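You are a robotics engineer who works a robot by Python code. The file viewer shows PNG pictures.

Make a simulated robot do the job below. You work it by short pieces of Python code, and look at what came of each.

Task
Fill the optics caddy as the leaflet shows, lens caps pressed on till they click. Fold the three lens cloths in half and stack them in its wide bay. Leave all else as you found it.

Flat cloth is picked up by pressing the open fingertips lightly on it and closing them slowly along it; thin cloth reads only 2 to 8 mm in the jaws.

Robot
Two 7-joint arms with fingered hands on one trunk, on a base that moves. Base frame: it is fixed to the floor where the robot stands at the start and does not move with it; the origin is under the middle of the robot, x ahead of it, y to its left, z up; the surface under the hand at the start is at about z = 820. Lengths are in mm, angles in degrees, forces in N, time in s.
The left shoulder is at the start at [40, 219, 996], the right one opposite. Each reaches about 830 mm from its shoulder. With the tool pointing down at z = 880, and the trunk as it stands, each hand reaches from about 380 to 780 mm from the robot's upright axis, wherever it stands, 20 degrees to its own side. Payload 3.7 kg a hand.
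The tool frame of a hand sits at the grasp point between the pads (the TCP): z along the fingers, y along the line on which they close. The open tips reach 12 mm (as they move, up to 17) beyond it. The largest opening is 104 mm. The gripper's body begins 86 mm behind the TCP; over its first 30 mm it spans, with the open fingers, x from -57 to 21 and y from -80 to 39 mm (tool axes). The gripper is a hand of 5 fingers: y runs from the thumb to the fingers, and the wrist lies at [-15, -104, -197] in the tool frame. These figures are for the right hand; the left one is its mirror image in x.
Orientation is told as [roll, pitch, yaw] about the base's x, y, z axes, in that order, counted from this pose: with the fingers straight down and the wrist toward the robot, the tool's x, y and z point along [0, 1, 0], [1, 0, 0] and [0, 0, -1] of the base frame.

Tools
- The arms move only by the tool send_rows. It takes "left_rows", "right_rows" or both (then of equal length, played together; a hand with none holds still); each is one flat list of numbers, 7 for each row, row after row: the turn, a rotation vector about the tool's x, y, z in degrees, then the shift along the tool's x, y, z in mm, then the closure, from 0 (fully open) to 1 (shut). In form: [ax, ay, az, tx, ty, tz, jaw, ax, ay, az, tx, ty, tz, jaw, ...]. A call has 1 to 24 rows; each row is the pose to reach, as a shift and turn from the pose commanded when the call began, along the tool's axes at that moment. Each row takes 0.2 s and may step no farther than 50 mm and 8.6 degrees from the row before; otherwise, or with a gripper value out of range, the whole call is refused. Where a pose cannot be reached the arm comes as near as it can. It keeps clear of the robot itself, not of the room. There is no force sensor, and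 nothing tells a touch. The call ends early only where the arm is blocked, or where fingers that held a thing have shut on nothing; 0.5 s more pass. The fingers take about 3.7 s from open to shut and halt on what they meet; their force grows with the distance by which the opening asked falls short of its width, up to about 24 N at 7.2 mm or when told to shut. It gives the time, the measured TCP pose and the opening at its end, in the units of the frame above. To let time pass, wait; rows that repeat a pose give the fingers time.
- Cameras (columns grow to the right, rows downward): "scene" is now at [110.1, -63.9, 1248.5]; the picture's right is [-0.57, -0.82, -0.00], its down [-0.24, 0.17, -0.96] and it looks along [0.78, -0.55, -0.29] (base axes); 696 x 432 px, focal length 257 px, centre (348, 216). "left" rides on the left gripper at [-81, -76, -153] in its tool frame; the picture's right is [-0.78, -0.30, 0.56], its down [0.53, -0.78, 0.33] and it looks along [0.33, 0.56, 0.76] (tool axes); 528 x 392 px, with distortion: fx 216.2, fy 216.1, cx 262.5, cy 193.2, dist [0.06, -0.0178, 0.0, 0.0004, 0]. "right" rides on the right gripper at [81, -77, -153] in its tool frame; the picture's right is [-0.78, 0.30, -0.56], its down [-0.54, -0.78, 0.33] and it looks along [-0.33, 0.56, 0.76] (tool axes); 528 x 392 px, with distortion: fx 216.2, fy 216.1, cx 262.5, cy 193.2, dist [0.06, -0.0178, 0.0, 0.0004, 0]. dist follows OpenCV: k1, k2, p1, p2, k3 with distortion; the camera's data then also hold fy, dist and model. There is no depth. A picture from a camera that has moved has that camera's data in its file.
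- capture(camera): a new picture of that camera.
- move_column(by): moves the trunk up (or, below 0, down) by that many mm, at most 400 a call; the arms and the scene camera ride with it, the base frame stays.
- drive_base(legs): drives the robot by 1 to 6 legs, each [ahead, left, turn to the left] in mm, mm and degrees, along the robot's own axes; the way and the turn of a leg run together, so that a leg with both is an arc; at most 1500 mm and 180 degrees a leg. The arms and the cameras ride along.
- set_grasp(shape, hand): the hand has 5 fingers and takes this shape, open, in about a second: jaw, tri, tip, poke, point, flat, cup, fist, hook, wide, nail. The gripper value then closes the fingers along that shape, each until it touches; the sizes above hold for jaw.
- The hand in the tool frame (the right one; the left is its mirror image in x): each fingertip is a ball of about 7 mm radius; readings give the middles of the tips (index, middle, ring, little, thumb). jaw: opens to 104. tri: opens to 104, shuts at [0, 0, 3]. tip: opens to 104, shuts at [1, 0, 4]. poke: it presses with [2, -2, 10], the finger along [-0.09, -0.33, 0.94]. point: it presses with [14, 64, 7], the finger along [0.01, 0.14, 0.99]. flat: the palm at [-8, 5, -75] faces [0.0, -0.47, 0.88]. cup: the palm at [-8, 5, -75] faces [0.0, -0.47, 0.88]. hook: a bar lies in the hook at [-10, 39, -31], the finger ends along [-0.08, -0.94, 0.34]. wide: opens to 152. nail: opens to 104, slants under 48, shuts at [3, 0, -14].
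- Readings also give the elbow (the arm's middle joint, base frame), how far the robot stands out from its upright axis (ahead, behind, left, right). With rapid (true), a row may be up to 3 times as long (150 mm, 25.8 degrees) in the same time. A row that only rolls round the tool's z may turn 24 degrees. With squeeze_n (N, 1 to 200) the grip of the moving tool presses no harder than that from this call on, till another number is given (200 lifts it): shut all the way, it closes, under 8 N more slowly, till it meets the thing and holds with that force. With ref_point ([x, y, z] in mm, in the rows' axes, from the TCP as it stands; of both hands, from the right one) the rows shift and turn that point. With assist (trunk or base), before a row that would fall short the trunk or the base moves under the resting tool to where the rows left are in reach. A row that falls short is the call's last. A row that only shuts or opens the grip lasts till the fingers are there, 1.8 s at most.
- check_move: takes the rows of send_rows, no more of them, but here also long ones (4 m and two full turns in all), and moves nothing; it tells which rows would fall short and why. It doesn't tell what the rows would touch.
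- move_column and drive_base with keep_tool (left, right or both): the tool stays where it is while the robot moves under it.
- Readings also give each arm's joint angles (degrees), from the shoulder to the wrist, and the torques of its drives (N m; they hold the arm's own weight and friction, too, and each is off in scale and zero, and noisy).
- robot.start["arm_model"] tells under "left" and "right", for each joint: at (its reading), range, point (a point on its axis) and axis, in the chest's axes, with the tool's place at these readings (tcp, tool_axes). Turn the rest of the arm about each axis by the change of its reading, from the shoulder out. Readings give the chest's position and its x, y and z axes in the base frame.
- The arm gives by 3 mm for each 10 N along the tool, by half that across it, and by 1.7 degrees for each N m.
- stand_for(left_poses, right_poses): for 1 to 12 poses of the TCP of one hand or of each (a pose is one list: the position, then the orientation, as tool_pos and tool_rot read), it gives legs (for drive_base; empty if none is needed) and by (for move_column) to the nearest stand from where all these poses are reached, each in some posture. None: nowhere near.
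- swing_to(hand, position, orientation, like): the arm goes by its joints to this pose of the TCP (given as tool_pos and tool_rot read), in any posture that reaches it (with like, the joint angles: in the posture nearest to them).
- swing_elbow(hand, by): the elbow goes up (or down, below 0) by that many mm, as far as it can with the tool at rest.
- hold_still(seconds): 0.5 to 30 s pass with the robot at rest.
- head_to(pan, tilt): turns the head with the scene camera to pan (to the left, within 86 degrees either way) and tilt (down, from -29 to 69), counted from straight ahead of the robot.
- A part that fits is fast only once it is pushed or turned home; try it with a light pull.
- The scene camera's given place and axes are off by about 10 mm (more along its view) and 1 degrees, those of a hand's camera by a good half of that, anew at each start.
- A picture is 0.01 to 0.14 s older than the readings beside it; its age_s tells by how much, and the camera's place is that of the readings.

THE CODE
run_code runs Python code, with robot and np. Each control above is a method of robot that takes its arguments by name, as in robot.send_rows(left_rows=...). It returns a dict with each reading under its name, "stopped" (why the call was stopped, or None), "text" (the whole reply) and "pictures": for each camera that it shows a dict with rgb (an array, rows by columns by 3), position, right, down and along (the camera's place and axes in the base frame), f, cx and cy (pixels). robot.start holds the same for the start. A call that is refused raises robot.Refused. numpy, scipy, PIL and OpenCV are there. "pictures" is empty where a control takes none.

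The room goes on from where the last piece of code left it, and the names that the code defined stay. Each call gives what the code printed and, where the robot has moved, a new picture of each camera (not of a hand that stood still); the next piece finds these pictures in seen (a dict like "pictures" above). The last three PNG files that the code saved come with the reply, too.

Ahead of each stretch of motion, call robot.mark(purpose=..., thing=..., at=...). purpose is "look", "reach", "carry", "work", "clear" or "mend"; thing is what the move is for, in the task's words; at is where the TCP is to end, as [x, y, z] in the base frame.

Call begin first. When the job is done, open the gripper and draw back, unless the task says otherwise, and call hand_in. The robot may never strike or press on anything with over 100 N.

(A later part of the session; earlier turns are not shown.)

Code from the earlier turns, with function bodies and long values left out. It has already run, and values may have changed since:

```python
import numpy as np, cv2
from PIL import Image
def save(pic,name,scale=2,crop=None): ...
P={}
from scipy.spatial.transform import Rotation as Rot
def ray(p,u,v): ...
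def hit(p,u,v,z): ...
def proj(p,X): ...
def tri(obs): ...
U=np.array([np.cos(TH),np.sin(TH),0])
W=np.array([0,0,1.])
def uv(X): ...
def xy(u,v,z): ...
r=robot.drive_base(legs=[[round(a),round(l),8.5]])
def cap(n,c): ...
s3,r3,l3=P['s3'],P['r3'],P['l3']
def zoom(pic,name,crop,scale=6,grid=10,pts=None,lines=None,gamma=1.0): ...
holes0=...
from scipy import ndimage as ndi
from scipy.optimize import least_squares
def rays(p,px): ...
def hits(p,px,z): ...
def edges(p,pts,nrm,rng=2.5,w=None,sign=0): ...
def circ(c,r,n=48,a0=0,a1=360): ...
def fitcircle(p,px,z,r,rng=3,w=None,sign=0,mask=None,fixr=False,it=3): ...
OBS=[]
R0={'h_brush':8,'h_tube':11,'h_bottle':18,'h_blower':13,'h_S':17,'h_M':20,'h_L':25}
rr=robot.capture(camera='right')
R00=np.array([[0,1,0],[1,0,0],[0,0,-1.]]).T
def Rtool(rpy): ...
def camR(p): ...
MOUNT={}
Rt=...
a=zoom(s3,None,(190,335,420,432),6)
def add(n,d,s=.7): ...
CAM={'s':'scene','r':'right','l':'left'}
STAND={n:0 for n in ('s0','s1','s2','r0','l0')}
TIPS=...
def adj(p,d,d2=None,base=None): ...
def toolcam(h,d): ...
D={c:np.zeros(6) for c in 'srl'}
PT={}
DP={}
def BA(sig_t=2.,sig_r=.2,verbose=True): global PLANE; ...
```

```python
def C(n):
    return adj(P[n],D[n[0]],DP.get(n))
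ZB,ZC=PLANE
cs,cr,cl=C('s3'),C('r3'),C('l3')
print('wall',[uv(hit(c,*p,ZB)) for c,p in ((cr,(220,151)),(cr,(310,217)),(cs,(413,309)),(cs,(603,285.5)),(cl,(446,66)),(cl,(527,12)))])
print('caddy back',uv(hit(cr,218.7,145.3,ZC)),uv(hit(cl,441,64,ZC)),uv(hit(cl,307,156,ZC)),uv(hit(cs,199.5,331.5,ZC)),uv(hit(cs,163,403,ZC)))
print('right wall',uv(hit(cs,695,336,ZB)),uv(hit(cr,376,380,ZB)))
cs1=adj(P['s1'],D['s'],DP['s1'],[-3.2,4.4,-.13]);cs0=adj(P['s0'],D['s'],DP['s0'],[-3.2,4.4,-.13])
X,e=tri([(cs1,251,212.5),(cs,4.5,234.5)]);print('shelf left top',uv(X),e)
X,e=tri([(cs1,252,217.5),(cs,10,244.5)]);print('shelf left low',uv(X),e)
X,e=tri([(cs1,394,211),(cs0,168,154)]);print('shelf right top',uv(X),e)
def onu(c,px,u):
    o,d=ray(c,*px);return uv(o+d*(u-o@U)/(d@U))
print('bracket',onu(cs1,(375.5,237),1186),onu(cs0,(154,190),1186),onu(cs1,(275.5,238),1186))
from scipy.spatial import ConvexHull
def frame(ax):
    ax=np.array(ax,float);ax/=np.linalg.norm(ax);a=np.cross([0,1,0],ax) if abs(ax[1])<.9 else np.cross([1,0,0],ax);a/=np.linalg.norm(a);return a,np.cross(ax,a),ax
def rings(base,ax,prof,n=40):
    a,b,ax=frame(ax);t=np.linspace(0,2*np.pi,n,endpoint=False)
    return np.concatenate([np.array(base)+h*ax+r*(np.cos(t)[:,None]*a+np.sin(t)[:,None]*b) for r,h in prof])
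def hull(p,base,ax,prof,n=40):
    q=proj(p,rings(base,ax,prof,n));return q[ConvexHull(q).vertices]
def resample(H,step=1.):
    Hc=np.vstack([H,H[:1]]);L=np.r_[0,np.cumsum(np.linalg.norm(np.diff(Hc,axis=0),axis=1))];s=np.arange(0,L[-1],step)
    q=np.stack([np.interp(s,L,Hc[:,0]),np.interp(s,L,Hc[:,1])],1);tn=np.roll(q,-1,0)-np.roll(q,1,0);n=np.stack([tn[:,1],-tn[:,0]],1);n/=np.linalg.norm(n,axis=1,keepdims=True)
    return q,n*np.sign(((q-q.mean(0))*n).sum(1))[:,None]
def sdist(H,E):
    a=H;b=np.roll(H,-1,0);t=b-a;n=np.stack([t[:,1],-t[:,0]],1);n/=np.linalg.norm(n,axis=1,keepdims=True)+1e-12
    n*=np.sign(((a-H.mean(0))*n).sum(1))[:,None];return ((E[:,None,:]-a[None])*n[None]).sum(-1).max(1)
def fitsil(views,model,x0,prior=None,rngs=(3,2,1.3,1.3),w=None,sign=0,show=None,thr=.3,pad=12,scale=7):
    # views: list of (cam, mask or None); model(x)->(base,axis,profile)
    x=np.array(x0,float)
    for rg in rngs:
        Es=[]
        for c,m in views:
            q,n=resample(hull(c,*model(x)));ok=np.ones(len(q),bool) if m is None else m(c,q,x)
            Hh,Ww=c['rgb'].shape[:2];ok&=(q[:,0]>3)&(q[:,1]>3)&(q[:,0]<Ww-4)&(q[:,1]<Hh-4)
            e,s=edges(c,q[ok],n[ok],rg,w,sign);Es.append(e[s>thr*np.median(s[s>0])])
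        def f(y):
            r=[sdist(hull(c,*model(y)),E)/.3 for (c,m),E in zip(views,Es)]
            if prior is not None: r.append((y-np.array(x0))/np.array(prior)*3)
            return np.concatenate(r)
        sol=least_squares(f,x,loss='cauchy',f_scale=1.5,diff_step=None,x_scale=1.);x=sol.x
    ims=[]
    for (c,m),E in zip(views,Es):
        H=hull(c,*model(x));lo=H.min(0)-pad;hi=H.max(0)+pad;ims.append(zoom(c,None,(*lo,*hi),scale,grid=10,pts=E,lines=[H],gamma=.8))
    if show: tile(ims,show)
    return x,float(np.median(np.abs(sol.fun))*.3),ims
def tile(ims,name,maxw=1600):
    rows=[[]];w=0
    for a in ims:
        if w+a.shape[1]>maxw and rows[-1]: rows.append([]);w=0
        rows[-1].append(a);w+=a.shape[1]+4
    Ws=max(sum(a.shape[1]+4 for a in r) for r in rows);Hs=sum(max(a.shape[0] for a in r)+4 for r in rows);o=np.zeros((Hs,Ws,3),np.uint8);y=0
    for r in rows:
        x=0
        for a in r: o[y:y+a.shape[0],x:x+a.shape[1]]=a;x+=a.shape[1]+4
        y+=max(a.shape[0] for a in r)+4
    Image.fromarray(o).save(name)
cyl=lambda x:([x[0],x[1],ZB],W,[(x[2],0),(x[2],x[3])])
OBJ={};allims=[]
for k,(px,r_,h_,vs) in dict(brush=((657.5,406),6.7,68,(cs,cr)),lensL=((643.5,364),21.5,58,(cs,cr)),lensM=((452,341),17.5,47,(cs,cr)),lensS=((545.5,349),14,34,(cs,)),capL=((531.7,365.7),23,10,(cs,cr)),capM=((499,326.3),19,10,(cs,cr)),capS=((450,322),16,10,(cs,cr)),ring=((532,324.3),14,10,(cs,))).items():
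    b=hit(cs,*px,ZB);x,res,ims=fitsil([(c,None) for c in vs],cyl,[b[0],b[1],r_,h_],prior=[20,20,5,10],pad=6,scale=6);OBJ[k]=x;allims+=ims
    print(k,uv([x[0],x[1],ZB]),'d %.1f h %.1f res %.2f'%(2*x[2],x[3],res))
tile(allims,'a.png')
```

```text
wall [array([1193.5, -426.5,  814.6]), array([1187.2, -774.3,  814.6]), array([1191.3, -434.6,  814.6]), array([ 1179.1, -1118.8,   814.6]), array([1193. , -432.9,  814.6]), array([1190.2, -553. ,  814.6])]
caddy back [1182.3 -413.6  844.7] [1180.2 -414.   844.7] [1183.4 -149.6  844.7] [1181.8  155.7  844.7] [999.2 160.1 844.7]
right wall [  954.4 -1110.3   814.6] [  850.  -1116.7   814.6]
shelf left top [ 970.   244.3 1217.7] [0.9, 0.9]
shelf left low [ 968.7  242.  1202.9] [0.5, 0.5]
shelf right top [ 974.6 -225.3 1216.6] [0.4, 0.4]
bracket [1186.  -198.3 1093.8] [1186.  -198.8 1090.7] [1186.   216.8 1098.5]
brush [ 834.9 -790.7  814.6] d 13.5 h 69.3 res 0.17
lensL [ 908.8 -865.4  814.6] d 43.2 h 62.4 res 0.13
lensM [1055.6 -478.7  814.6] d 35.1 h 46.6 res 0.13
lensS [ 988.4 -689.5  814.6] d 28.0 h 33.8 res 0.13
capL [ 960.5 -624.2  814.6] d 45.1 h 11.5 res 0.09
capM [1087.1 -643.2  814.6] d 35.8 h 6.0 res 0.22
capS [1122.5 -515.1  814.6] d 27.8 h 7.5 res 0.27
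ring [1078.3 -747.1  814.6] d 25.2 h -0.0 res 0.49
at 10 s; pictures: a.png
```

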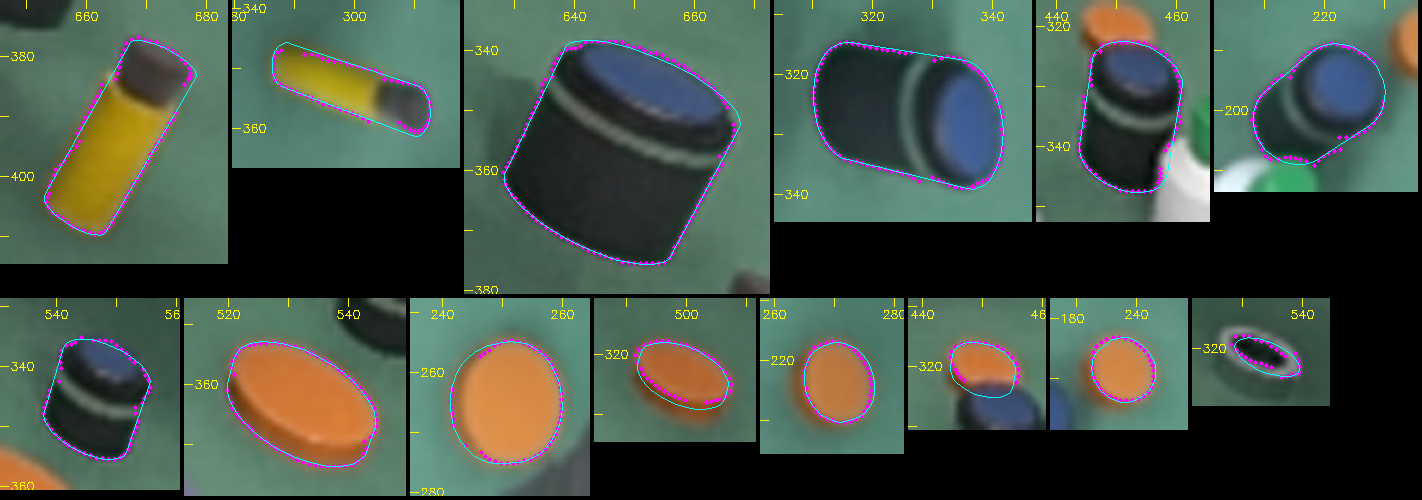

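```python
robot.mark(purpose='reach',thing='yellow brush',at=xy(835,-791,870).round().tolist())
r=robot.set_grasp(shape='tri',hand='right');print(r['text'])
print('tube',uv(hit(cr,303.5,384,ZB)),uv(hit(cs1,619,349,ZB)))
```

```text
t: 10.8
left_tool_pos: [970.2, 35.1, 1076.7]
left_tool_rot: [-0.2, 0.1, 8.0]
left_width: 103.6
left_shape: jaw
left_fingertips: [[-5.8, 57.2, 2.9], [10.1, 59.2, 4.2], [28.3, 60.2, -0.4], [42.9, 56.7, -19.4], [-0.3, -58.2, 2.7]]
left_joint angles: [92.9, 11.2, -59.0, 96.0, 56.3, -112.5, 68.3]
left_joint torques: [10.69, -0.02, 5.07, 0.85, -0.8, 0.25, 0.22]
left_elbow: [795.9, 279.9, 1121.9]
right_tool_pos: [948.7, -320.1, 1140.1]
right_tool_rot: [0.1, 0.0, 8.2]
right_width: 102.3
right_shape: tri
right_fingertips: [[7.6, 57.7, 2.5], [-8.9, 58.7, 3.6], [-24.9, -7.1, -50.5], [-37.7, -9.1, -56.1], [-0.5, -59.4, 2.6]]
right_joint angles: [85.5, 61.9, -30.3, 107.7, 77.8, -115.4, 33.3]
right_joint torques: [8.14, 1.13, 3.24, -0.33, -0.26, 0.52, -0.11]
right_elbow: [751.9, -493.0, 1100.9]
trunk travel left (down, up): [-334.0, 138.0]
robot x, y, heading: [480.0, -31.5, 8.4]
stands out: [570.0, 380.0, 330.0, 570.0]
chest position: [486.0, -33.5, 1095.7]
chest axes: [[0.9897, 0.1433, -0.0018], [-0.1433, 0.9897, 0.0017], [0.002, -0.0014, 1.0]]
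head pan, tilt: [-9.9, 19.9]
tube [ 785.9 -851.7  814.6] [ 787.4 -846.9  814.6]
at 11 s; pictures: scene
```

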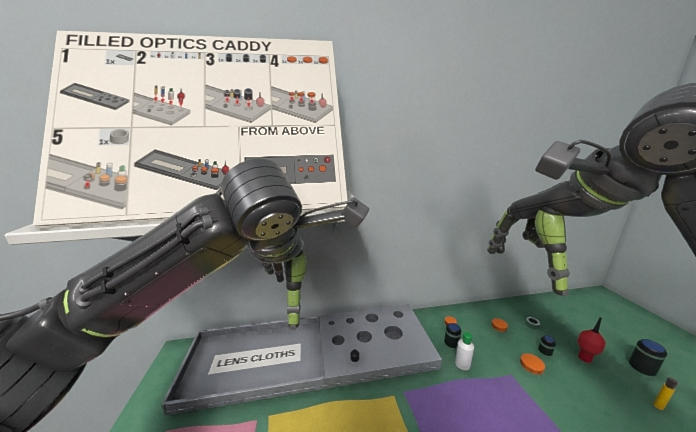

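```python
ST=dict(r)
def Rw(yaw,tilt=0,pitch=0):
    return Rot.from_euler('z',8.5+yaw,degrees=True).as_matrix()@Rot.from_euler('y',-pitch,degrees=True).as_matrix()@R00@Rot.from_euler('y',tilt,degrees=True).as_matrix()
def cur(h): return np.array(ST[h+'_tool_pos'],float),Rtool(ST[h+'_tool_rot'])
JAW={'left':0.,'right':0.}
def jw(w): return float(np.clip(1-w/104.,0,1))
def dense(p0,R0,j0,wps,blend=40):
    # wps: (pos,R,jaw); None keeps the former
    K=[(p0,R0,j0)]
    for p,R,j in wps: K.append((K[-1][0] if p is None else np.array(p,float),K[-1][1] if R is None else R,K[-1][2] if j is None else j))
    pts=[]
    for (a,Ra,ja),(b,Rb,jb) in zip(K[:-1],K[1:]):
        rv=Rot.from_matrix(Ra.T@Rb).as_rotvec();L=max(np.linalg.norm(b-a),np.degrees(np.linalg.norm(rv))*5.6,abs(jb-ja)*150,1e-3);n=max(int(L),2)
        for t in np.arange(n)/n: pts.append(np.r_[a+(b-a)*t,Rot.from_matrix(R0.T@Ra@Rot.from_rotvec(rv*t).as_matrix()).as_rotvec(),ja+(jb-ja)*t])
    pts.append(np.r_[K[-1][0],Rot.from_matrix(R0.T@K[-1][1]).as_rotvec(),K[-1][2]]);pts=np.array(pts)
    if len(K)>2 and blend>0:
        m=min(int(blend),len(pts)-1);pad=np.vstack([2*pts[0]-pts[m:0:-1],pts,2*pts[-1]-pts[-2:-m-2:-1]])
        pts=ndi.uniform_filter1d(pad,m|1,axis=0)[m:-m]
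    return pts
def nrows(pts,step):
    return int(np.ceil(len(pts)/step))+(2 if len(pts)>3*step else 1)
def sample(pts,n,ease=True):
    w=np.ones(n)
    if ease and n>=3:
        w[0]=.55;w[-1]=.4
        if n>=6: w[-2]=.8
    s=np.cumsum(w)/w.sum()*(len(pts)-1);return np.stack([np.interp(s,np.arange(len(pts)),pts[:,i]) for i in range(7)],1)
def torows(S,p0,R0):
    return np.c_[np.degrees(S[:,3:6]),(S[:,:3]-p0)@R0,np.clip(S[:,6],0,1)]
def plan(right=None,left=None,step=42,blend=40,n=None,ease=True):
    Dn={}
    for h,w in (('right',right),('left',left)):
        if w is not None: p0,R0=cur(h);Dn[h]=(dense(p0,R0,JAW[h],w,blend),p0,R0)
    n=n or max(nrows(d[0],step) for d in Dn.values())
    return {h:torows(sample(d[0],n,ease),d[1],d[2]) for h,d in Dn.items()}
def show(r,hs=('right','left')):
    s='t %.1f stopped %s'%(r['t'],r['stopped'])
    for h in hs:
        Rr=Rtool(r[h+'_tool_rot']);s+='\n %s uv %s rot %s w %.1f elbow %s'%(h,uv(r[h+'_tool_pos']),r[h+'_tool_rot'],r[h+'_width'],uv(r[h+'_elbow']))+' q %s'%r[h+'_joint angles']
    print(s+' chestz %.0f'%r['chest position'][2])
LOG=[]
def send(rows,**kw):
    r=robot.send_rows(**{h+'_rows':np.round(v,4).ravel().tolist() for h,v in rows.items()},**kw)
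    ST.update(r);LOG.append({k:v for k,v in r.items() if k!='pictures'})
    for h,v in rows.items(): JAW[h]=float(v[-1,6])
    show(r,tuple(rows))
    extra=[l for l in r['text'].split('\n') if not l.startswith(('t:','left_','right_','trunk travel','robot x','stands out','chest ','head pan'))]
    if extra: print(extra)
    return r
def go(right=None,left=None,step=42,blend=40,n=None,ease=True,**kw):
    return send(plan(right,left,step,blend,n,ease),**kw)
def chk(h,poses):
    p0,R0=cur(h);rows=np.array([np.r_[np.degrees(Rot.from_matrix(R0.T@R).as_rotvec()),R0.T@(p-p0),JAW[h]] for p,R in poses])
    print(robot.check_move(**{h+'_rows':rows.ravel().tolist()})['text'])
def mark(purpose,thing,p): robot.mark(purpose=purpose,thing=thing,at=[float(round(x)) for x in p])
def camat(h,p,R):
    c=toolcam(h,D[h[0]]);q=dict(c);q['position']=p+R@c['position']
    for k in ('right','down','along'): q[k]=R@c[k]
    return q
chk('right',[(xy(835,-791,930),Rw(-55,11)),(xy(835,-791,863),Rw(-55,11)),(xy(835,-791,960),Rw(-55,11)),(xy(1050,-400,960),Rw(-62,11)),(xy(1149,-181,910),Rw(-62,11)),(xy(1149,-181,875),Rw(-62,11))])
LP=(xy(1000,-30,885),Rw(-45))
chk('left',[(xy(955,-100,960),Rw(-10)),LP])
c=camat('left',*LP);print(uv(c['position']),proj(c,[PT[k] for k in holes0]))
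```

```text
right hand would fall short: row 5, 6 (row 5: the arm would meet the other arm; short by 54.0 mm and 0.0 degrees; the last pose is in reach with the trunk moved by 50.0 mm; with assist the robot looks for a place from which the rows are in reach)
right fingertips at the last pose, as now bent (base frame): [[1204.0, -51.0, 875.0], [1191.0, -61.0, 870.0], [1131.0, -23.0, 920.0], [1119.0, -30.0, 924.0], [1128.0, 39.0, 874.0]]
every row is in reach
left fingertips at the last pose, as now bent (base frame): [[1035.0, 80.0, 883.0], [1046.0, 93.0, 883.0], [1057.0, 106.0, 887.0], [1064.0, 120.0, 906.0], [945.0, 154.0, 884.0]]
[ 886.2  -31.4 1037.7] [[237.7 114.8]
 [249.6  86.3]
 [263.4  53.1]
 [280.   13. ]
 [270.3 106.6]
 [287.   65.1]
 [305.3  19.2]]
at 11 s; pictures: scene
```

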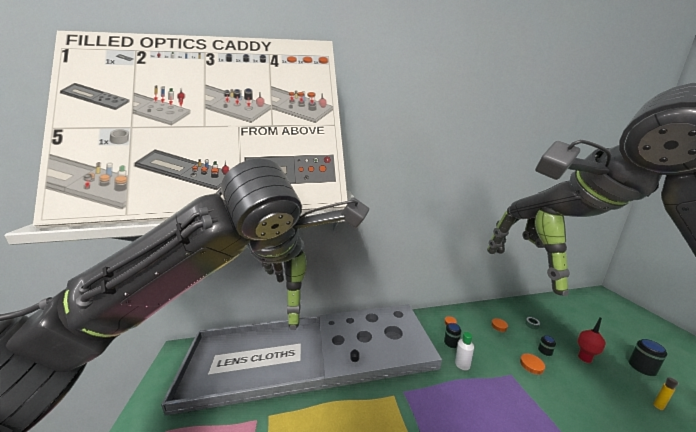

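```python
LP=(xy(1030,-30,882),Rw(-35,0,20))
c=camat('left',*LP);print(uv(c['position']),proj(c,[PT[k] for k in holes0]))
mark('reach','yellow brush',xy(835,-791,925))
robot.head_to(pan=-32,tilt=38)
r=go(right=[(xy(835,-791,925),Rw(-55,11),jw(46))],left=[(xy(950,-95,985),Rw(-8,0,3),None),(LP[0],LP[1],None)])
print(r['right_fingertips'])
cap('s4','scene');cap('r4','right');cap('l4','left')
save(P['s4'],'a.png',2);save(P['r4'],'b.png',2);save(P['l4'],'c.png',2)
```

```text
[879.3 -23.9 998.3] [[295.9 134.7]
 [314.7 110.3]
 [336.5  82. ]
 [362.7  48. ]
 [330.  128.1]
 [357.9  91. ]
 [388.6  50.3]]
t 15.6 stopped None
 right uv [ 833.6 -790.3  926.8] rot [10.9, 0.1, -46.6] w 45.9 elbow [ 454.4 -633.  1134. ] q [63.3, 105.5, -67.6, 88.6, 77.7, -52.7, 49.8]
 left uv [1028.3  -29.1  883.9] rot [0.3, -20.3, -26.6] w 103.6 elbow [ 740.3  326.3 1020. ] q [70.1, 45.2, -76.5, 107.9, 44.1, -43.7, 39.3] chestz 1096
["left joints allow a turn about the tool's z of: [20.0, -140.0]", "right joints allow a turn about the tool's z of: [120.0, -90.0]"]
[[7.8, 30.6, 4.0], [-7.3, 30.4, 4.4], [-24.8, -7.1, -54.9], [-35.9, -8.6, -61.8], [0.1, -30.7, 3.1]]
at 16 s; pictures: scene, right, left, a.png, b.png, c.png
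```

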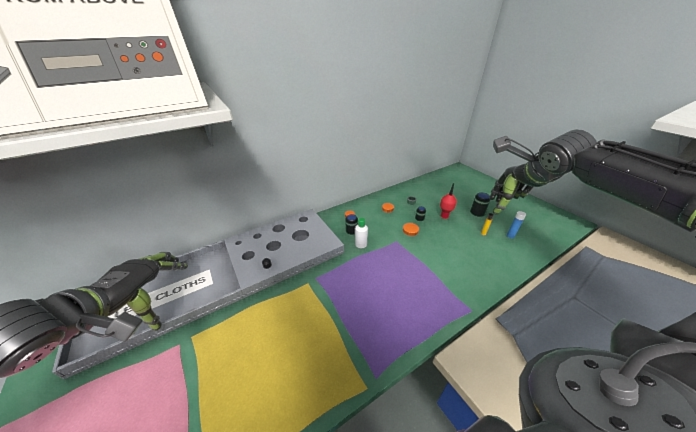

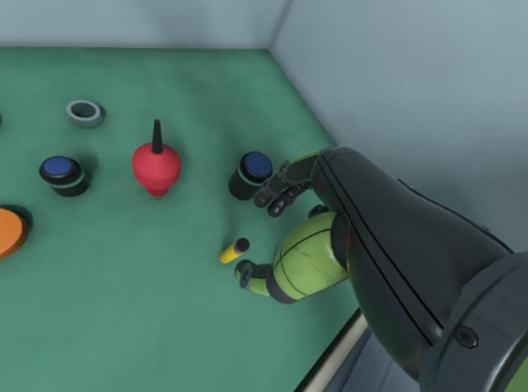

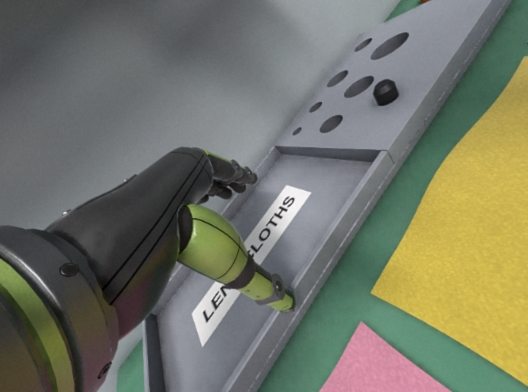

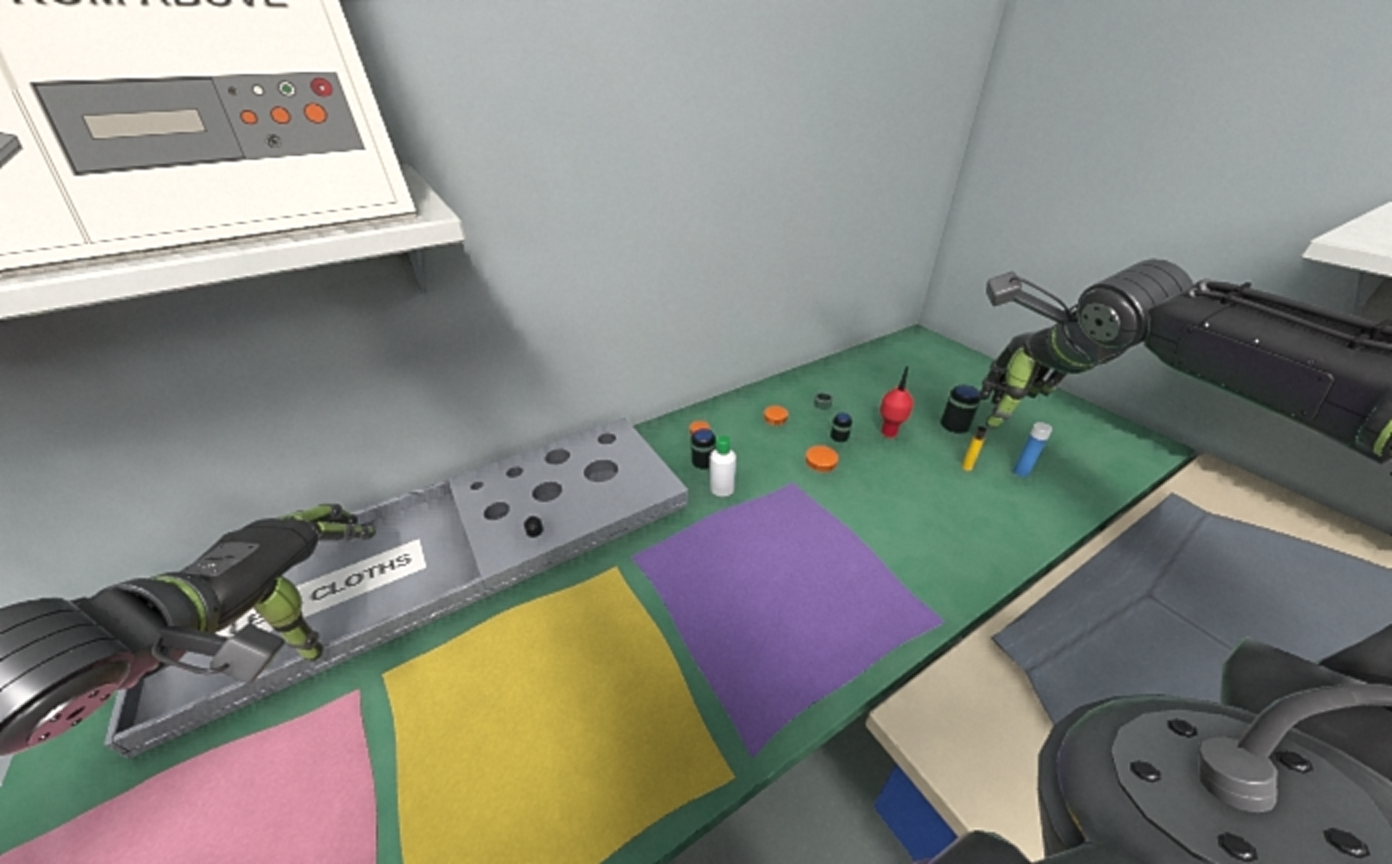

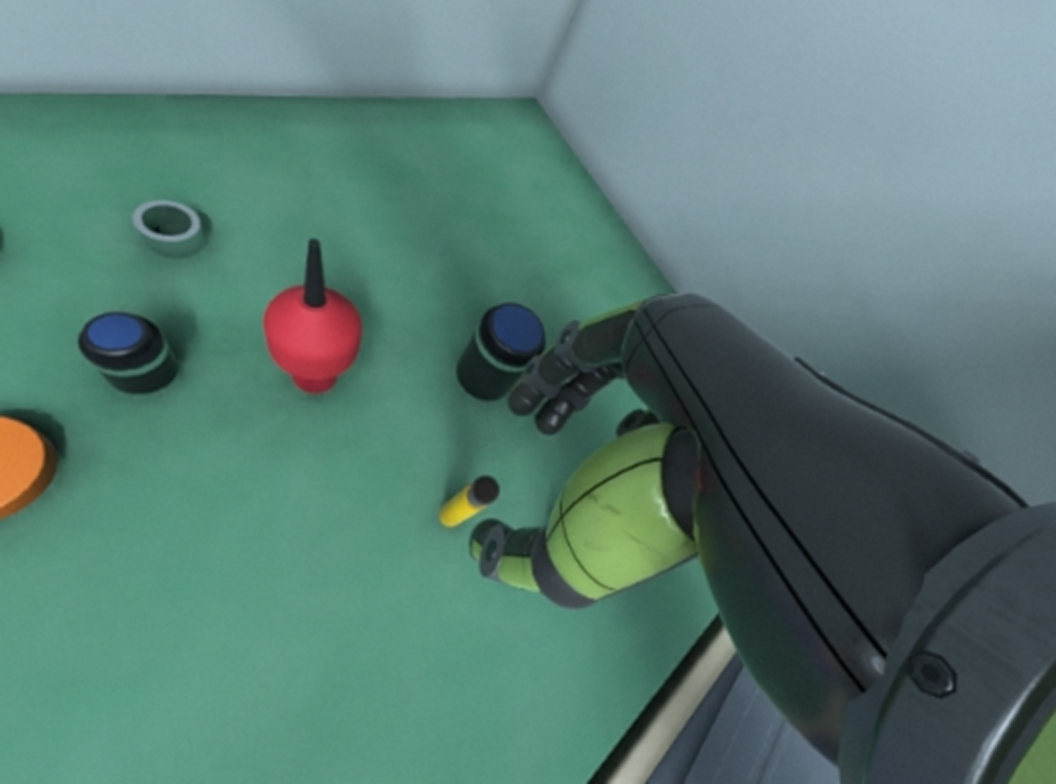

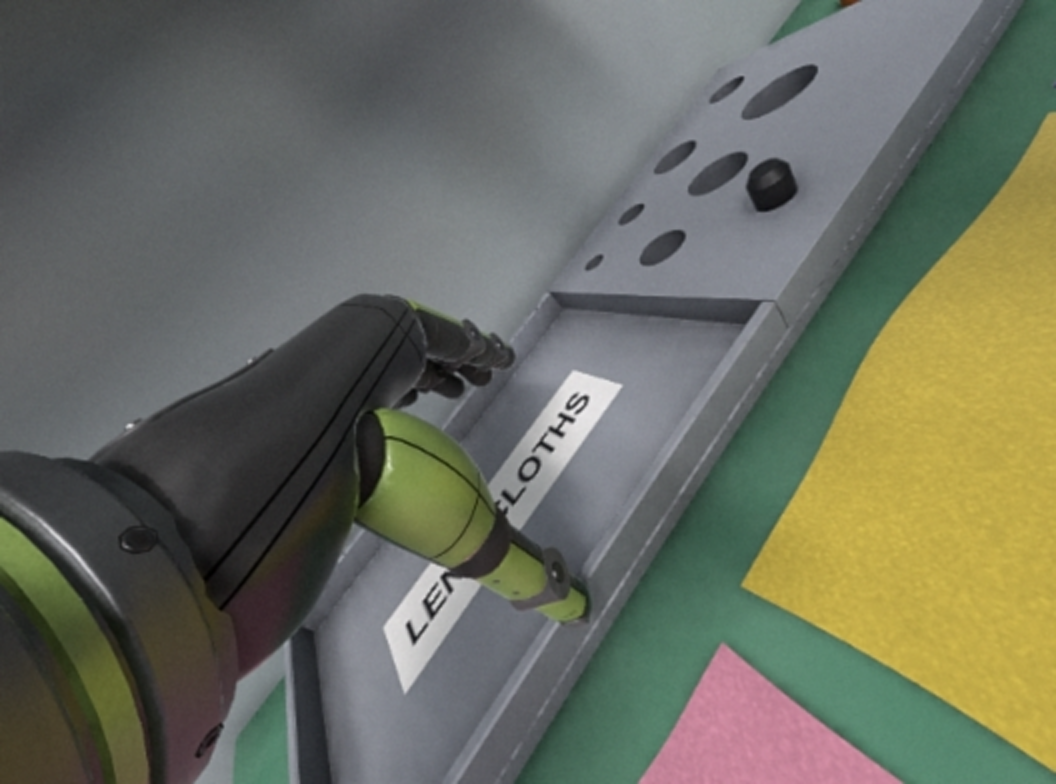

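```python
def tool_of(n):
    p=P[n];h=CAM[n[0]];R,t=MOUNT[h];Rt=camR(p)@R.T;return np.array(p['position'])-Rt@t,Rt
print(uv(tool_of('r4')[0]),uv(tool_of('l4')[0]),uv(tool_of('r3')[0]),uv([948.7,-320.1,1140.1]))
HR={'h_brush':7.7,'h_tube':10.9,'h_bottle':17.2,'h_blower':13.4,'h_S':15.5,'h_M':19,'h_L':23}
def addholes(n,keys=None,rng=3,shift=None,mask=None):
    c=C(n);ims=[]
    for k in keys or HR:
        px=proj(c,PT[k])+(0 if shift is None else np.array(shift));f=fitcircle(c,px,PLANE[1],HR[k],rng=rng,w=[1,1,1],sign=1,mask=mask)
        good=f['res']<.5 and abs(f['r']-HR[k])<.9
        print(n,k,f['px']-proj(c,PT[k]),'d %.1f res %.2f n %d'%(2*f['r'],f['res'],f['n']),'' if good else 'SKIP')
        OBS[:]=[o for o in OBS if not(o[0]==n and o[1]==k)]
        if good: OBS.append((n,k,f['px'],.25))
addholes('s4');addholes('l4',shift=(1.5,-3))
zoom(P['r4'],'a.png',(20,85,300,300),5);zoom(P['s4'],'b.png',(300,170,560,290),6)
```

```text
[ 834.3 -790.5  927. ] [1028.4  -29.1  883.7] [ 890.9 -456.6 1139.9] [ 891.  -456.8 1140.1]
s4 h_brush [-0.1 -0.2] d 15.4 res 0.22 n 48 
s4 h_tube [-0.2 -0.1] d 21.5 res 0.19 n 48 
s4 h_bottle [-0.1 -0.2] d 34.1 res 0.26 n 48 
s4 h_blower [-0.2 -0.2] d 26.3 res 0.19 n 48 
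s4 h_S [-0.  -0.3] d 30.7 res 0.14 n 48 
s4 h_M [-0.2 -0.1] d 37.6 res 0.19 n 48 
s4 h_L [-0.2 -0.2] d 45.9 res 0.17 n 48 
l4 h_brush [ 0.1 -4.6] d 16.2 res 0.12 n 48 
l4 h_tube [-0.1 -4.5] d 22.3 res 0.23 n 48 
l4 h_bottle [ 0.1 -4.7] d 35.4 res 0.22 n 48 
l4 h_blower [-0.2 -4.7] d 27.3 res 0.23 n 48 
l4 h_S [ 0.  -5.3] d 32.1 res 0.11 n 48 
l4 h_M [-0.1 -5.3] d 39.3 res 0.16 n 48 
l4 h_L [-0.  -5.5] d 47.6 res 0.27 n 48
at 16 s; pictures: a.png, b.png
```

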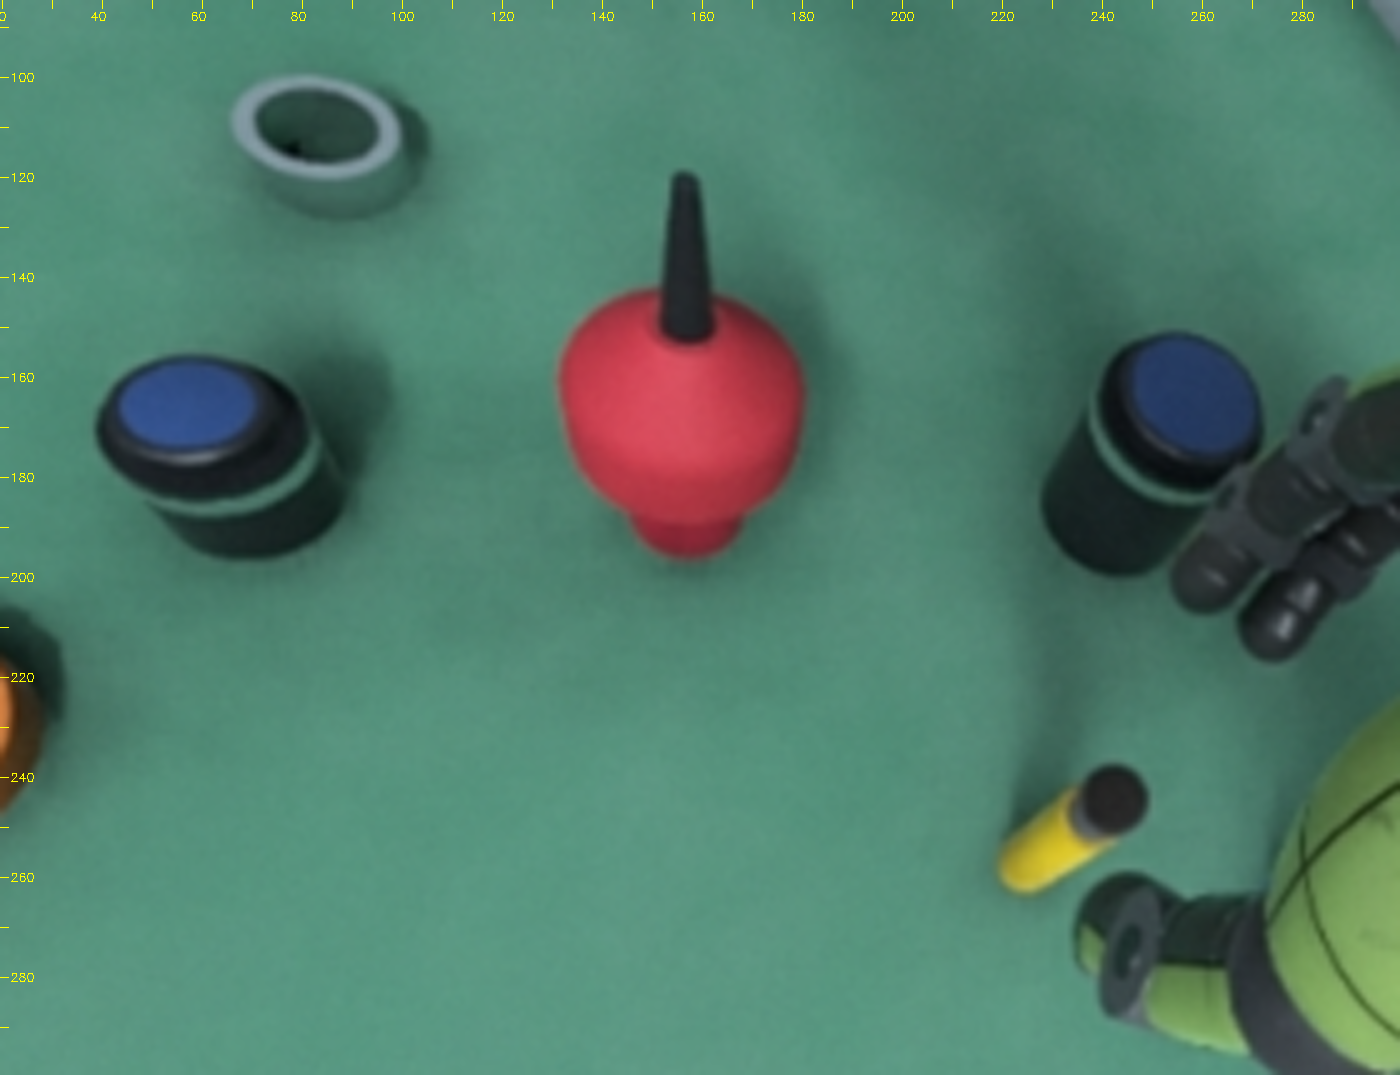

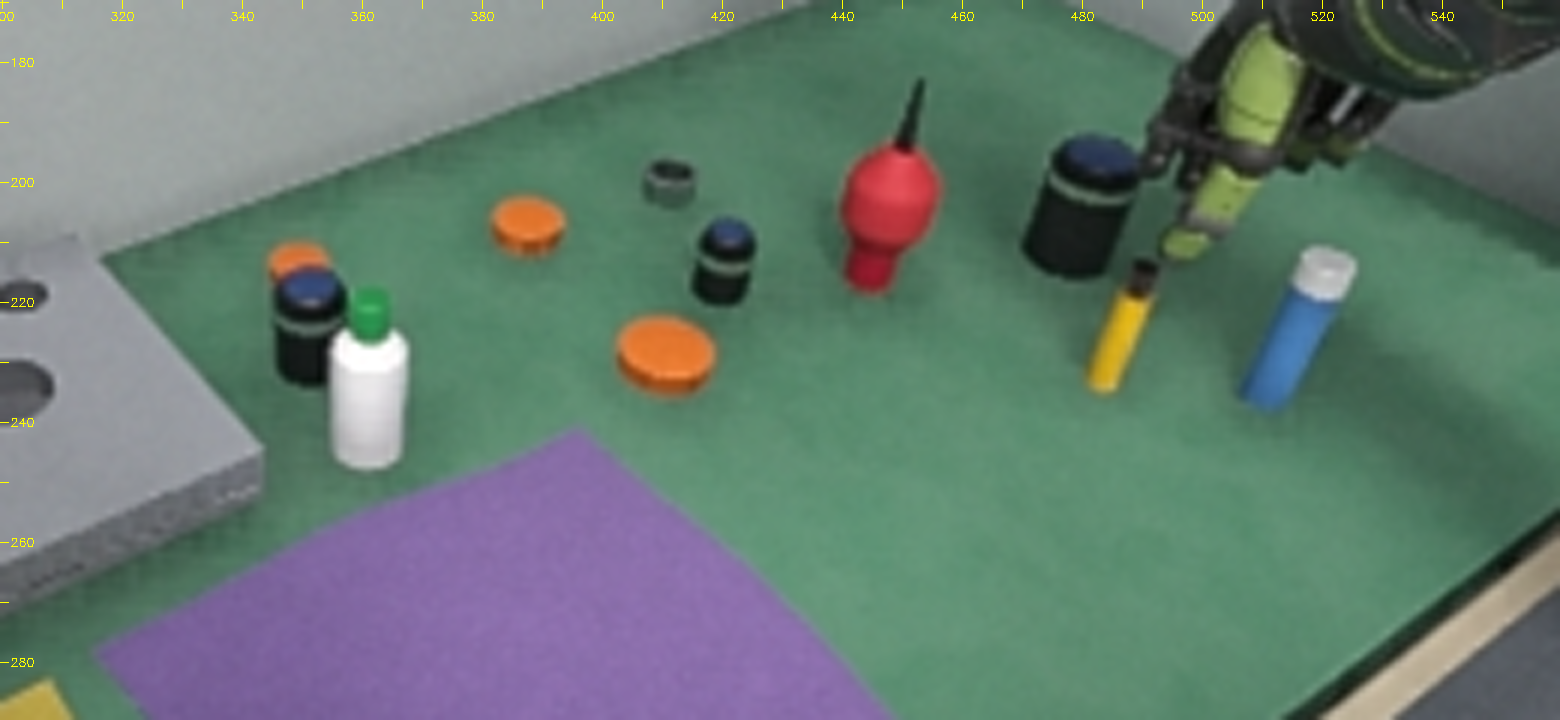

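```python
def glass(n,k,px,z,r,rng=2):
    f=fitcircle(C(n),px,z,r,rng=rng,w=[-.5,-.5,1],sign=-1)
    OBS[:]=[o for o in OBS if not(o[0]==n and o[1]==k)];OBS.append((n,k,f['px'],.3));print(n,k,f['px'],'d %.1f res %.2f'%(2*f['r'],f['res']))
glass('r4','lensS',(57.3,165.5),849,9);glass('r4','lensL',(258.5,163.5),878,16);glass('r3','lensL',(335.8,328.2),878,16);glass('s3','lensL',(653.5,345.5),878,16);glass('s3','lensS',(548.8,338.7),849,9)
glass('r3','lensM',(223.2,195.7),862,12.5);glass('s3','lensM',(453.2,326.8),862,12.5)
add('r4',dict(blower=(156.5,120.6),brush=(242.7,244.3),ring=(82.9,109.7),wc=(269,49)),.5)
add('s3',dict(ring=(532.7,320.5),wc=(603,285.5)),.6)
add('s4',dict(blower=(453,183.3),brush=(490.7,214.3),ring=(411.3,198.4),lensS=(421,208.4),lensL=(483,195.7),lensM=(351.5,217.2),bottle=(361.5,219.6),capL=(410.6,227.8),capM=(387.6,206),capS=(349.6,213.3),c_vFR=(396.3,240.7),c_vFL=(315,278.5),c_yFR=(308.2,283),h_FR=(343.7,244.3),c_vNR=(471.3,310.5),c_vNL=(376.5,377.5),c_yNR=(367.5,388),c_yFL=(191.3,337),c_pFR=(179.3,344.3),lab1=(210,269.7),lab2=(212.7,282.3),wc=(459,162)),.6)
add('l4',dict(c_yFL=(370.7,292),c_pFR=(360.7,321),lab1=(286.3,185),lab2=(311,192),h_FL=(388,151)),.6)
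TIPS['right']+=[([7.8,30.6,4.0],(260.3,200.7),.7),([-7.3,30.4,4.4],(273.8,210.3),.7),([.1,-30.7,3.1],(245,269.5),1.5)]
BA()
```

```text
r4 lensS [ 57.3 165.4] d 19.0 res 0.08
r4 lensL [258.6 163.4] d 34.6 res 0.15
r3 lensL [336.3 328.3] d 33.6 res 0.15
s3 lensL [652.7 345. ] d 33.8 res 0.28
s3 lensS [548.7 338.4] d 18.0 res 0.20
r3 lensM [223.6 195.5] d 25.5 res 0.13
s3 lensM [453.3 326.3] d 25.7 res 0.20
cost 29.515663274725878 246
s [ 0.49 -0.1   0.54  9.34 -0.04 -2.92] [0.16 0.16 0.12 2.2  2.2  1.58]
r [-0.26 -0.33 -0.46  3.09 -0.53  4.17] [0.2  0.22 0.19 0.88 0.8  1.63]
l [-0.24 -0.38 -0.41  0.95  2.47 -4.23] [0.21 0.22 0.18 1.06 1.02 1.94]
planes [818.34 849.05] [2.38 2.26] stand [-2.76 -0.17  0.08]
l0 rms 0.26 [ 0.07 -0.16 -0.02  0.94  0.17  0.9 ]
l3 rms 0.26 [-0.06 -0.1   0.06  0.68  0.1   1.17]
l4 rms 0.15 [ 0.13  0.11  0.08 -1.01  1.55 -0.59]
r0 rms 0.44 [ 0.03  0.01  0.03 -1.11  0.43 -0.21]
r3 rms 0.14 [-0.06  0.02  0.08 -0.93 -0.81  0.57]
r4 rms 0.07 [ 0.13  0.09 -0.06 -0.11  0.04 -1.42]
s0 rms 0.52 [ 0.01  0.01  0.03 -0.15  0.14 -0.08]
s1 rms 0.29 [-0.02  0.01 -0.01 -0.08 -0.18  0.01]
s2 rms 0.61 [ 0.01 -0.1  -0.01  0.22 -0.18  0.42]
s3 rms 0.16 [-0.04  0.01  0.    0.16 -0.73 -0.44]
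s4 rms 0.23 [-0.02 -0.   -0.08  0.38  0.43 -0.06]
T [ 674.1 -415.4  814.5] [4.6 2.8 3.9]
blower [ 951.4 -759.   937.9] [2.1 2.2 2.4]
bottle [ 992.4 -468.9  903.3] [2.8 1.9 3.4]
brush [ 834.7 -788.   887.1] [1.8 2.4 2.8]
c_pFR [954.1 -16.9 818.2] [2.  1.7 2.5]
c_vFL [ 954.3 -309.3  818. ] [1.9 1.3 2.4]
c_vFR [ 947.2 -559.3  818.3] [2.2 2.  2.5]
c_vNL [ 702.5 -300.2  818.6] [1.6 1.7 2.5]
c_vNR [ 696.2 -549.4  819.1] [2.  2.4 2.5]
c_yFL [957.7 -38.2 818.3] [2.  1.6 2.5]
c_yFR [ 950.8 -288.5  818.1] [1.8 1.3 2.4]
c_yNR [ 697.7 -278.2  818.1] [1.6 1.7 2.5]
capL [ 959.2 -623.1  828.3] [2.7 2.6 3.4]
capM [1080.  -636.6  828.2] [4.  2.9 3.9]
capS [1114.1 -510.5  831. ] [5.2 2.7 5.5]
h_FL [ 990.2 -150.3  849. ] [1.9 1.4 2.3]
h_FR [ 988.3 -411.6  849.1] [2.1 1.6 2.3]
h_L [1084.3 -332.5  849.1] [2.2 1.3 2.3]
h_M [1085.3 -257.2  849.1] [2.2 1.2 2.3]
h_S [1086.  -192.   849.1] [2.2 1.3 2.3]
h_blower [1144.4 -368.2  849. ] [2.5 1.4 2.3]
h_bottle [1145.1 -293.   849.1] [2.4 1.3 2.3]
h_brush [1146.2 -182.7  849.1] [2.5 1.3 2.3]
h_tube [1145.8 -232.7  849. ] [2.4 1.3 2.3]
lab1 [1113.6 -100.7  827.4] [3.  1.6 2.9]
lab2 [1062.3  -99.8  829.6] [2.6 1.5 2.8]
lensL [ 908.  -862.5  883.1] [2.2 3.2 3. ]
lensM [1054.  -478.2  868.6] [2.5 1.6 3. ]
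lensS [ 986.2 -687.   857.3] [2.  2.  2.5]
ring [1067.4 -728.6  832.3] [2.7 2.3 2.9]
wc [ 1179.2 -1118.1   818.7] [10.7 11.9  7.6]
at 16 s; pictures: none, as the robot has not moved
```

```python
ZB,ZC=PLANE
def T(n): return adj(P[n],D[n[0]])   # camera with mount fix only: the arm's own frame
b=hit(T('r4'),242.7,244.3,888.3);print(uv(b))
Rg=Rw(-55,11);G=np.array([0,1,3.5])
tg=np.array([b[0],b[1],ZB+1+46])-Rg@G
mark('reach','yellow brush',tg)
r=go(right=[(tg+[0,0,35],Rg,jw(40)),(tg,Rg,jw(30))],step=20,blend=10)
print(uv(tg),r['right_fingertips'])
cap('r5','right');cap('s5','scene');zoom(P['r5'],'a.png',(190,170,330,300),7,pts=proj(toolcam('right',D['r']),r['right_fingertips']));zoom(P['s5'],'b.png',(460,170,560,260),8)
```

```text
[ 835.  -788.8  888.3]
t 16.9 stopped None
 right uv [ 834.4 -788.4  868.6] rot [11.1, -0.2, -46.6] w 28.4 elbow [ 462.3 -634.3 1131. ] q [59.8, 104.4, -75.3, 89.0, 74.2, -42.0, 55.9] chestz 1096
["right joints allow a turn about the tool's z of: [120.0, -20.0]"]
[ 833.9 -788.3  868.8] [[7.4, 20.1, 3.6], [-9.2, 21.0, 4.0], [-24.1, -6.8, -56.1], [-35.8, -7.3, -63.8], [0.7, -17.1, 1.6]]
at 17 s; pictures: scene, right, a.png, b.png
```

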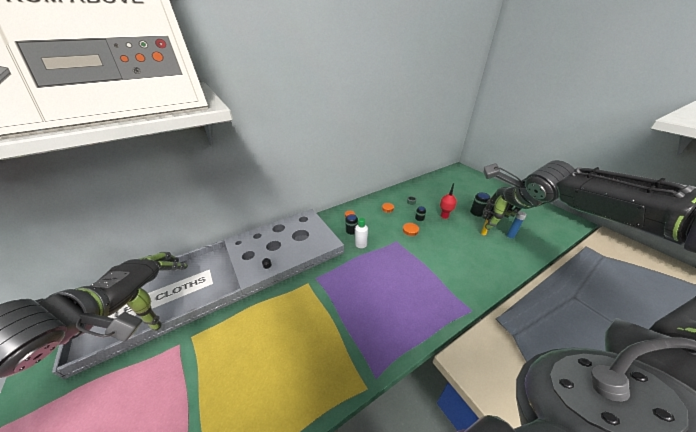

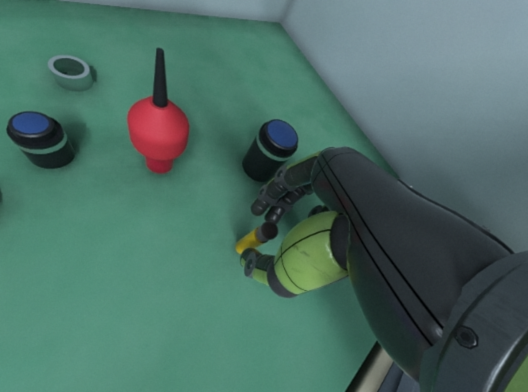

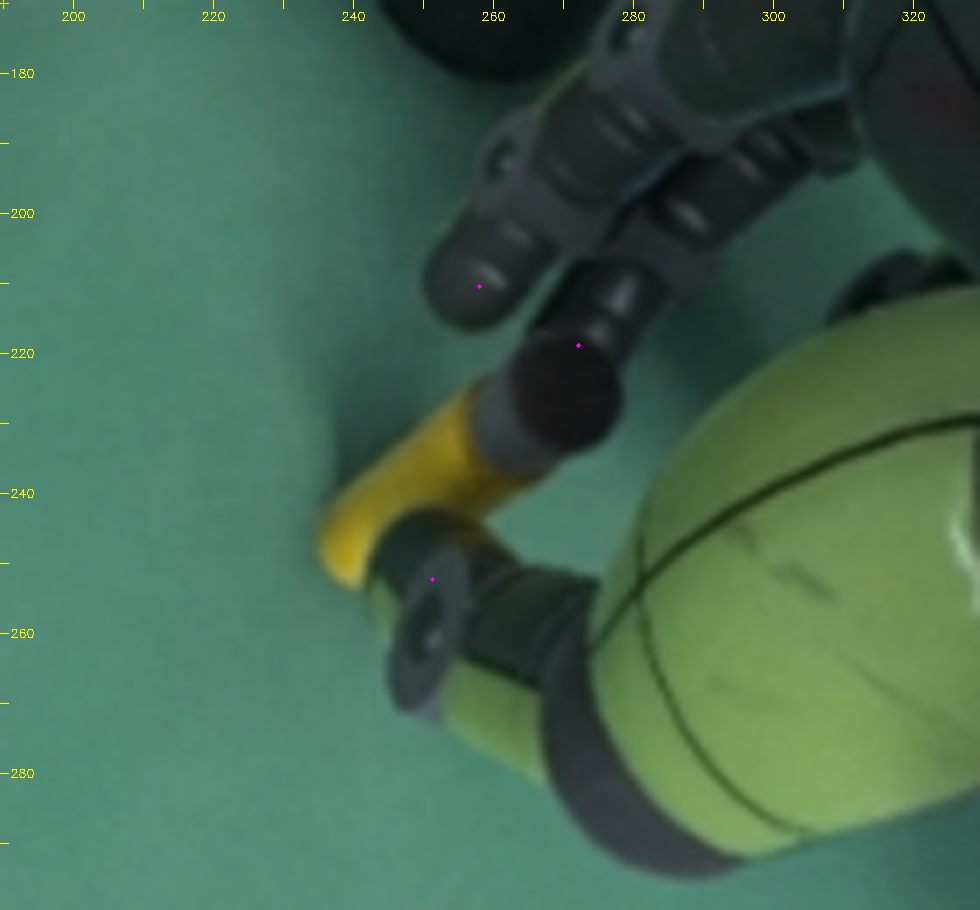

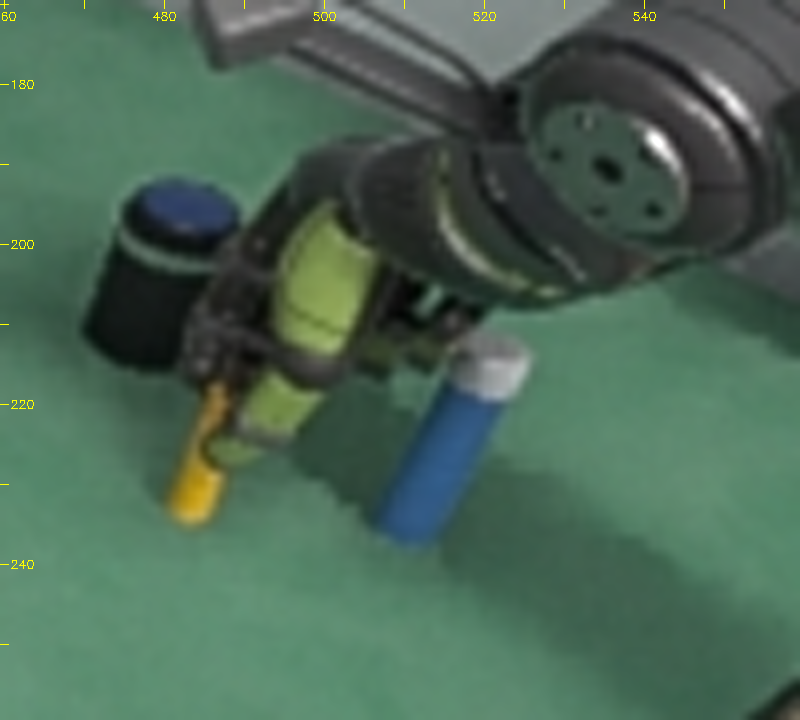

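```python
def intool(n,X):
    p,R=tool_of(n);return (np.array(X)-p)@R
X,e=tri([(T('r4'),242.7,244.3),(T('r5'),270.4,225.7)]);print(uv(X),e)
b5=hit(T('r5'),270.4,225.7,888.3);print(uv(b5),intool('r5',[b5[0],b5[1],865.3]))
print(tri([(T('r4'),57.3,165.4),(T('r5'),31,122.5)]),uv(tri([(T('r4'),156.5,120.6),(T('r5'),160.5,49.5)])[0]))
zoom(P['r5'],'a.png',(0,30,310,200),5)
```

```text
[ 835.  -786.9  892.8] [0.1, 0.1]
[ 835.2 -789.6  888.3] [-1.1  0.9  3.3]
(array([1076.8, -534.2,  859.7]), [0.0, 0.0]) [ 950.6 -758.8  941.1]
at 17 s; pictures: a.png
```

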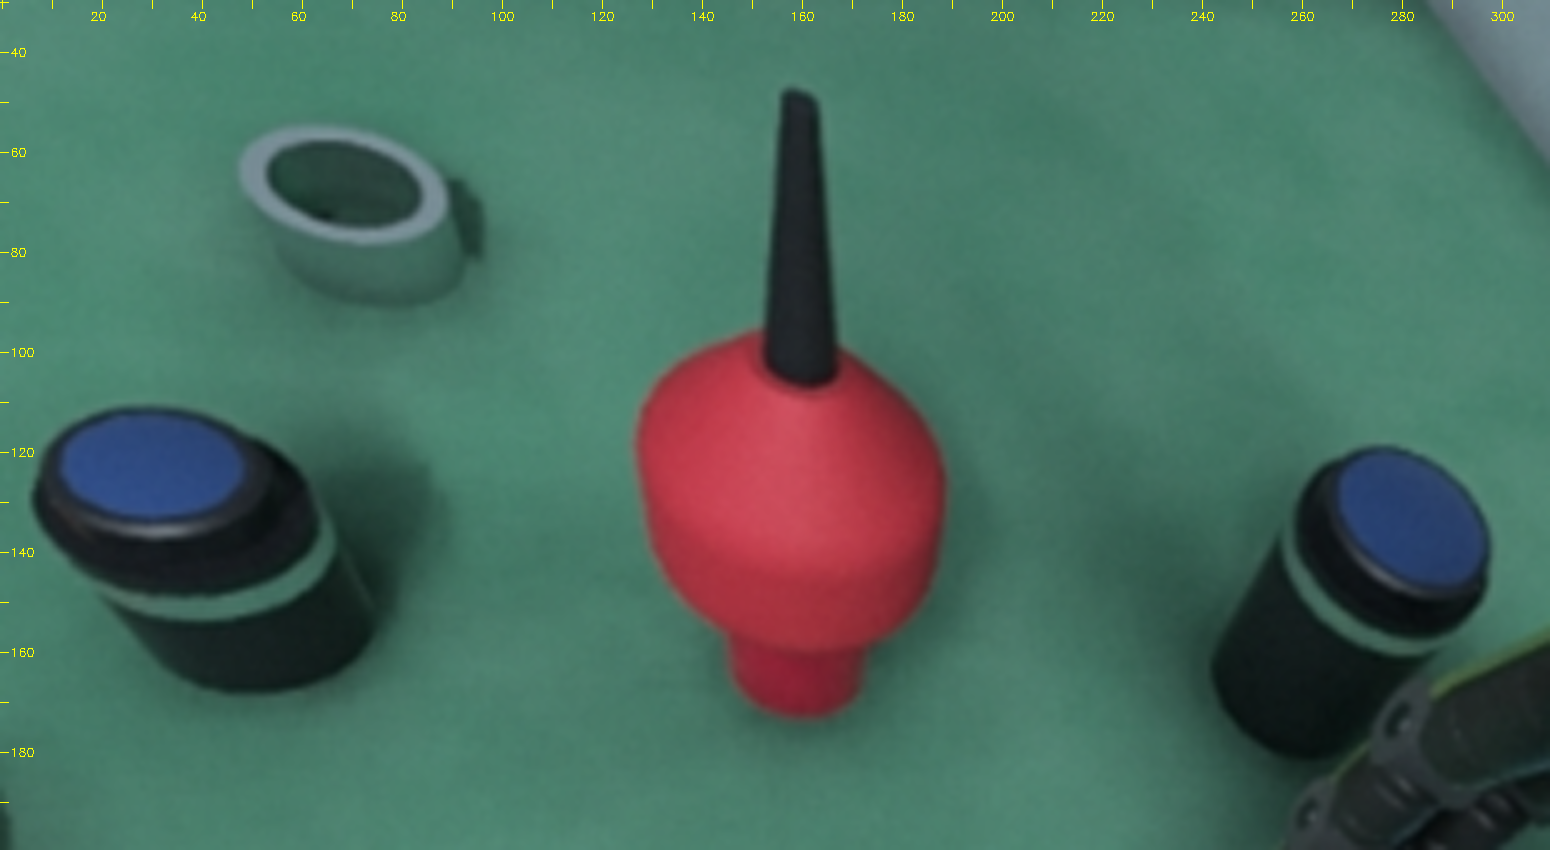

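```python
def grip(h,j,sq=None,n=1):
    kw={} if sq is None else dict(squeeze_n=sq)
    r=send({h:np.tile([0,0,0,0,0,0,j],(n,1)).astype(float)},**kw);print(r[h+'_fingertips']);return r
r=grip('right',1,7)
cap('r6','right');cap('s6','scene');zoom(P['r6'],'a.png',(190,170,330,300),7,pts=proj(toolcam('right',D['r']),r['right_fingertips']));zoom(P['s6'],'b.png',(460,170,560,260),8)
```

```text
t 19.6 stopped None
 right uv [ 834.3 -788.3  868.8] rot [11.0, -0.2, -46.6] w 4.6 elbow [ 462.3 -634.3 1131. ] q [59.8, 104.4, -75.3, 89.0, 74.2, -42.0, 55.9] chestz 1096
["right joints allow a turn about the tool's z of: [120.0, -20.0]"]
[[8.5, 7.6, 4.6], [-7.8, 8.6, 4.0], [-24.8, -6.9, -60.3], [-37.1, -8.3, -65.9], [1.2, -12.6, 3.1]]
at 20 s; pictures: scene, right, a.png, b.png
```

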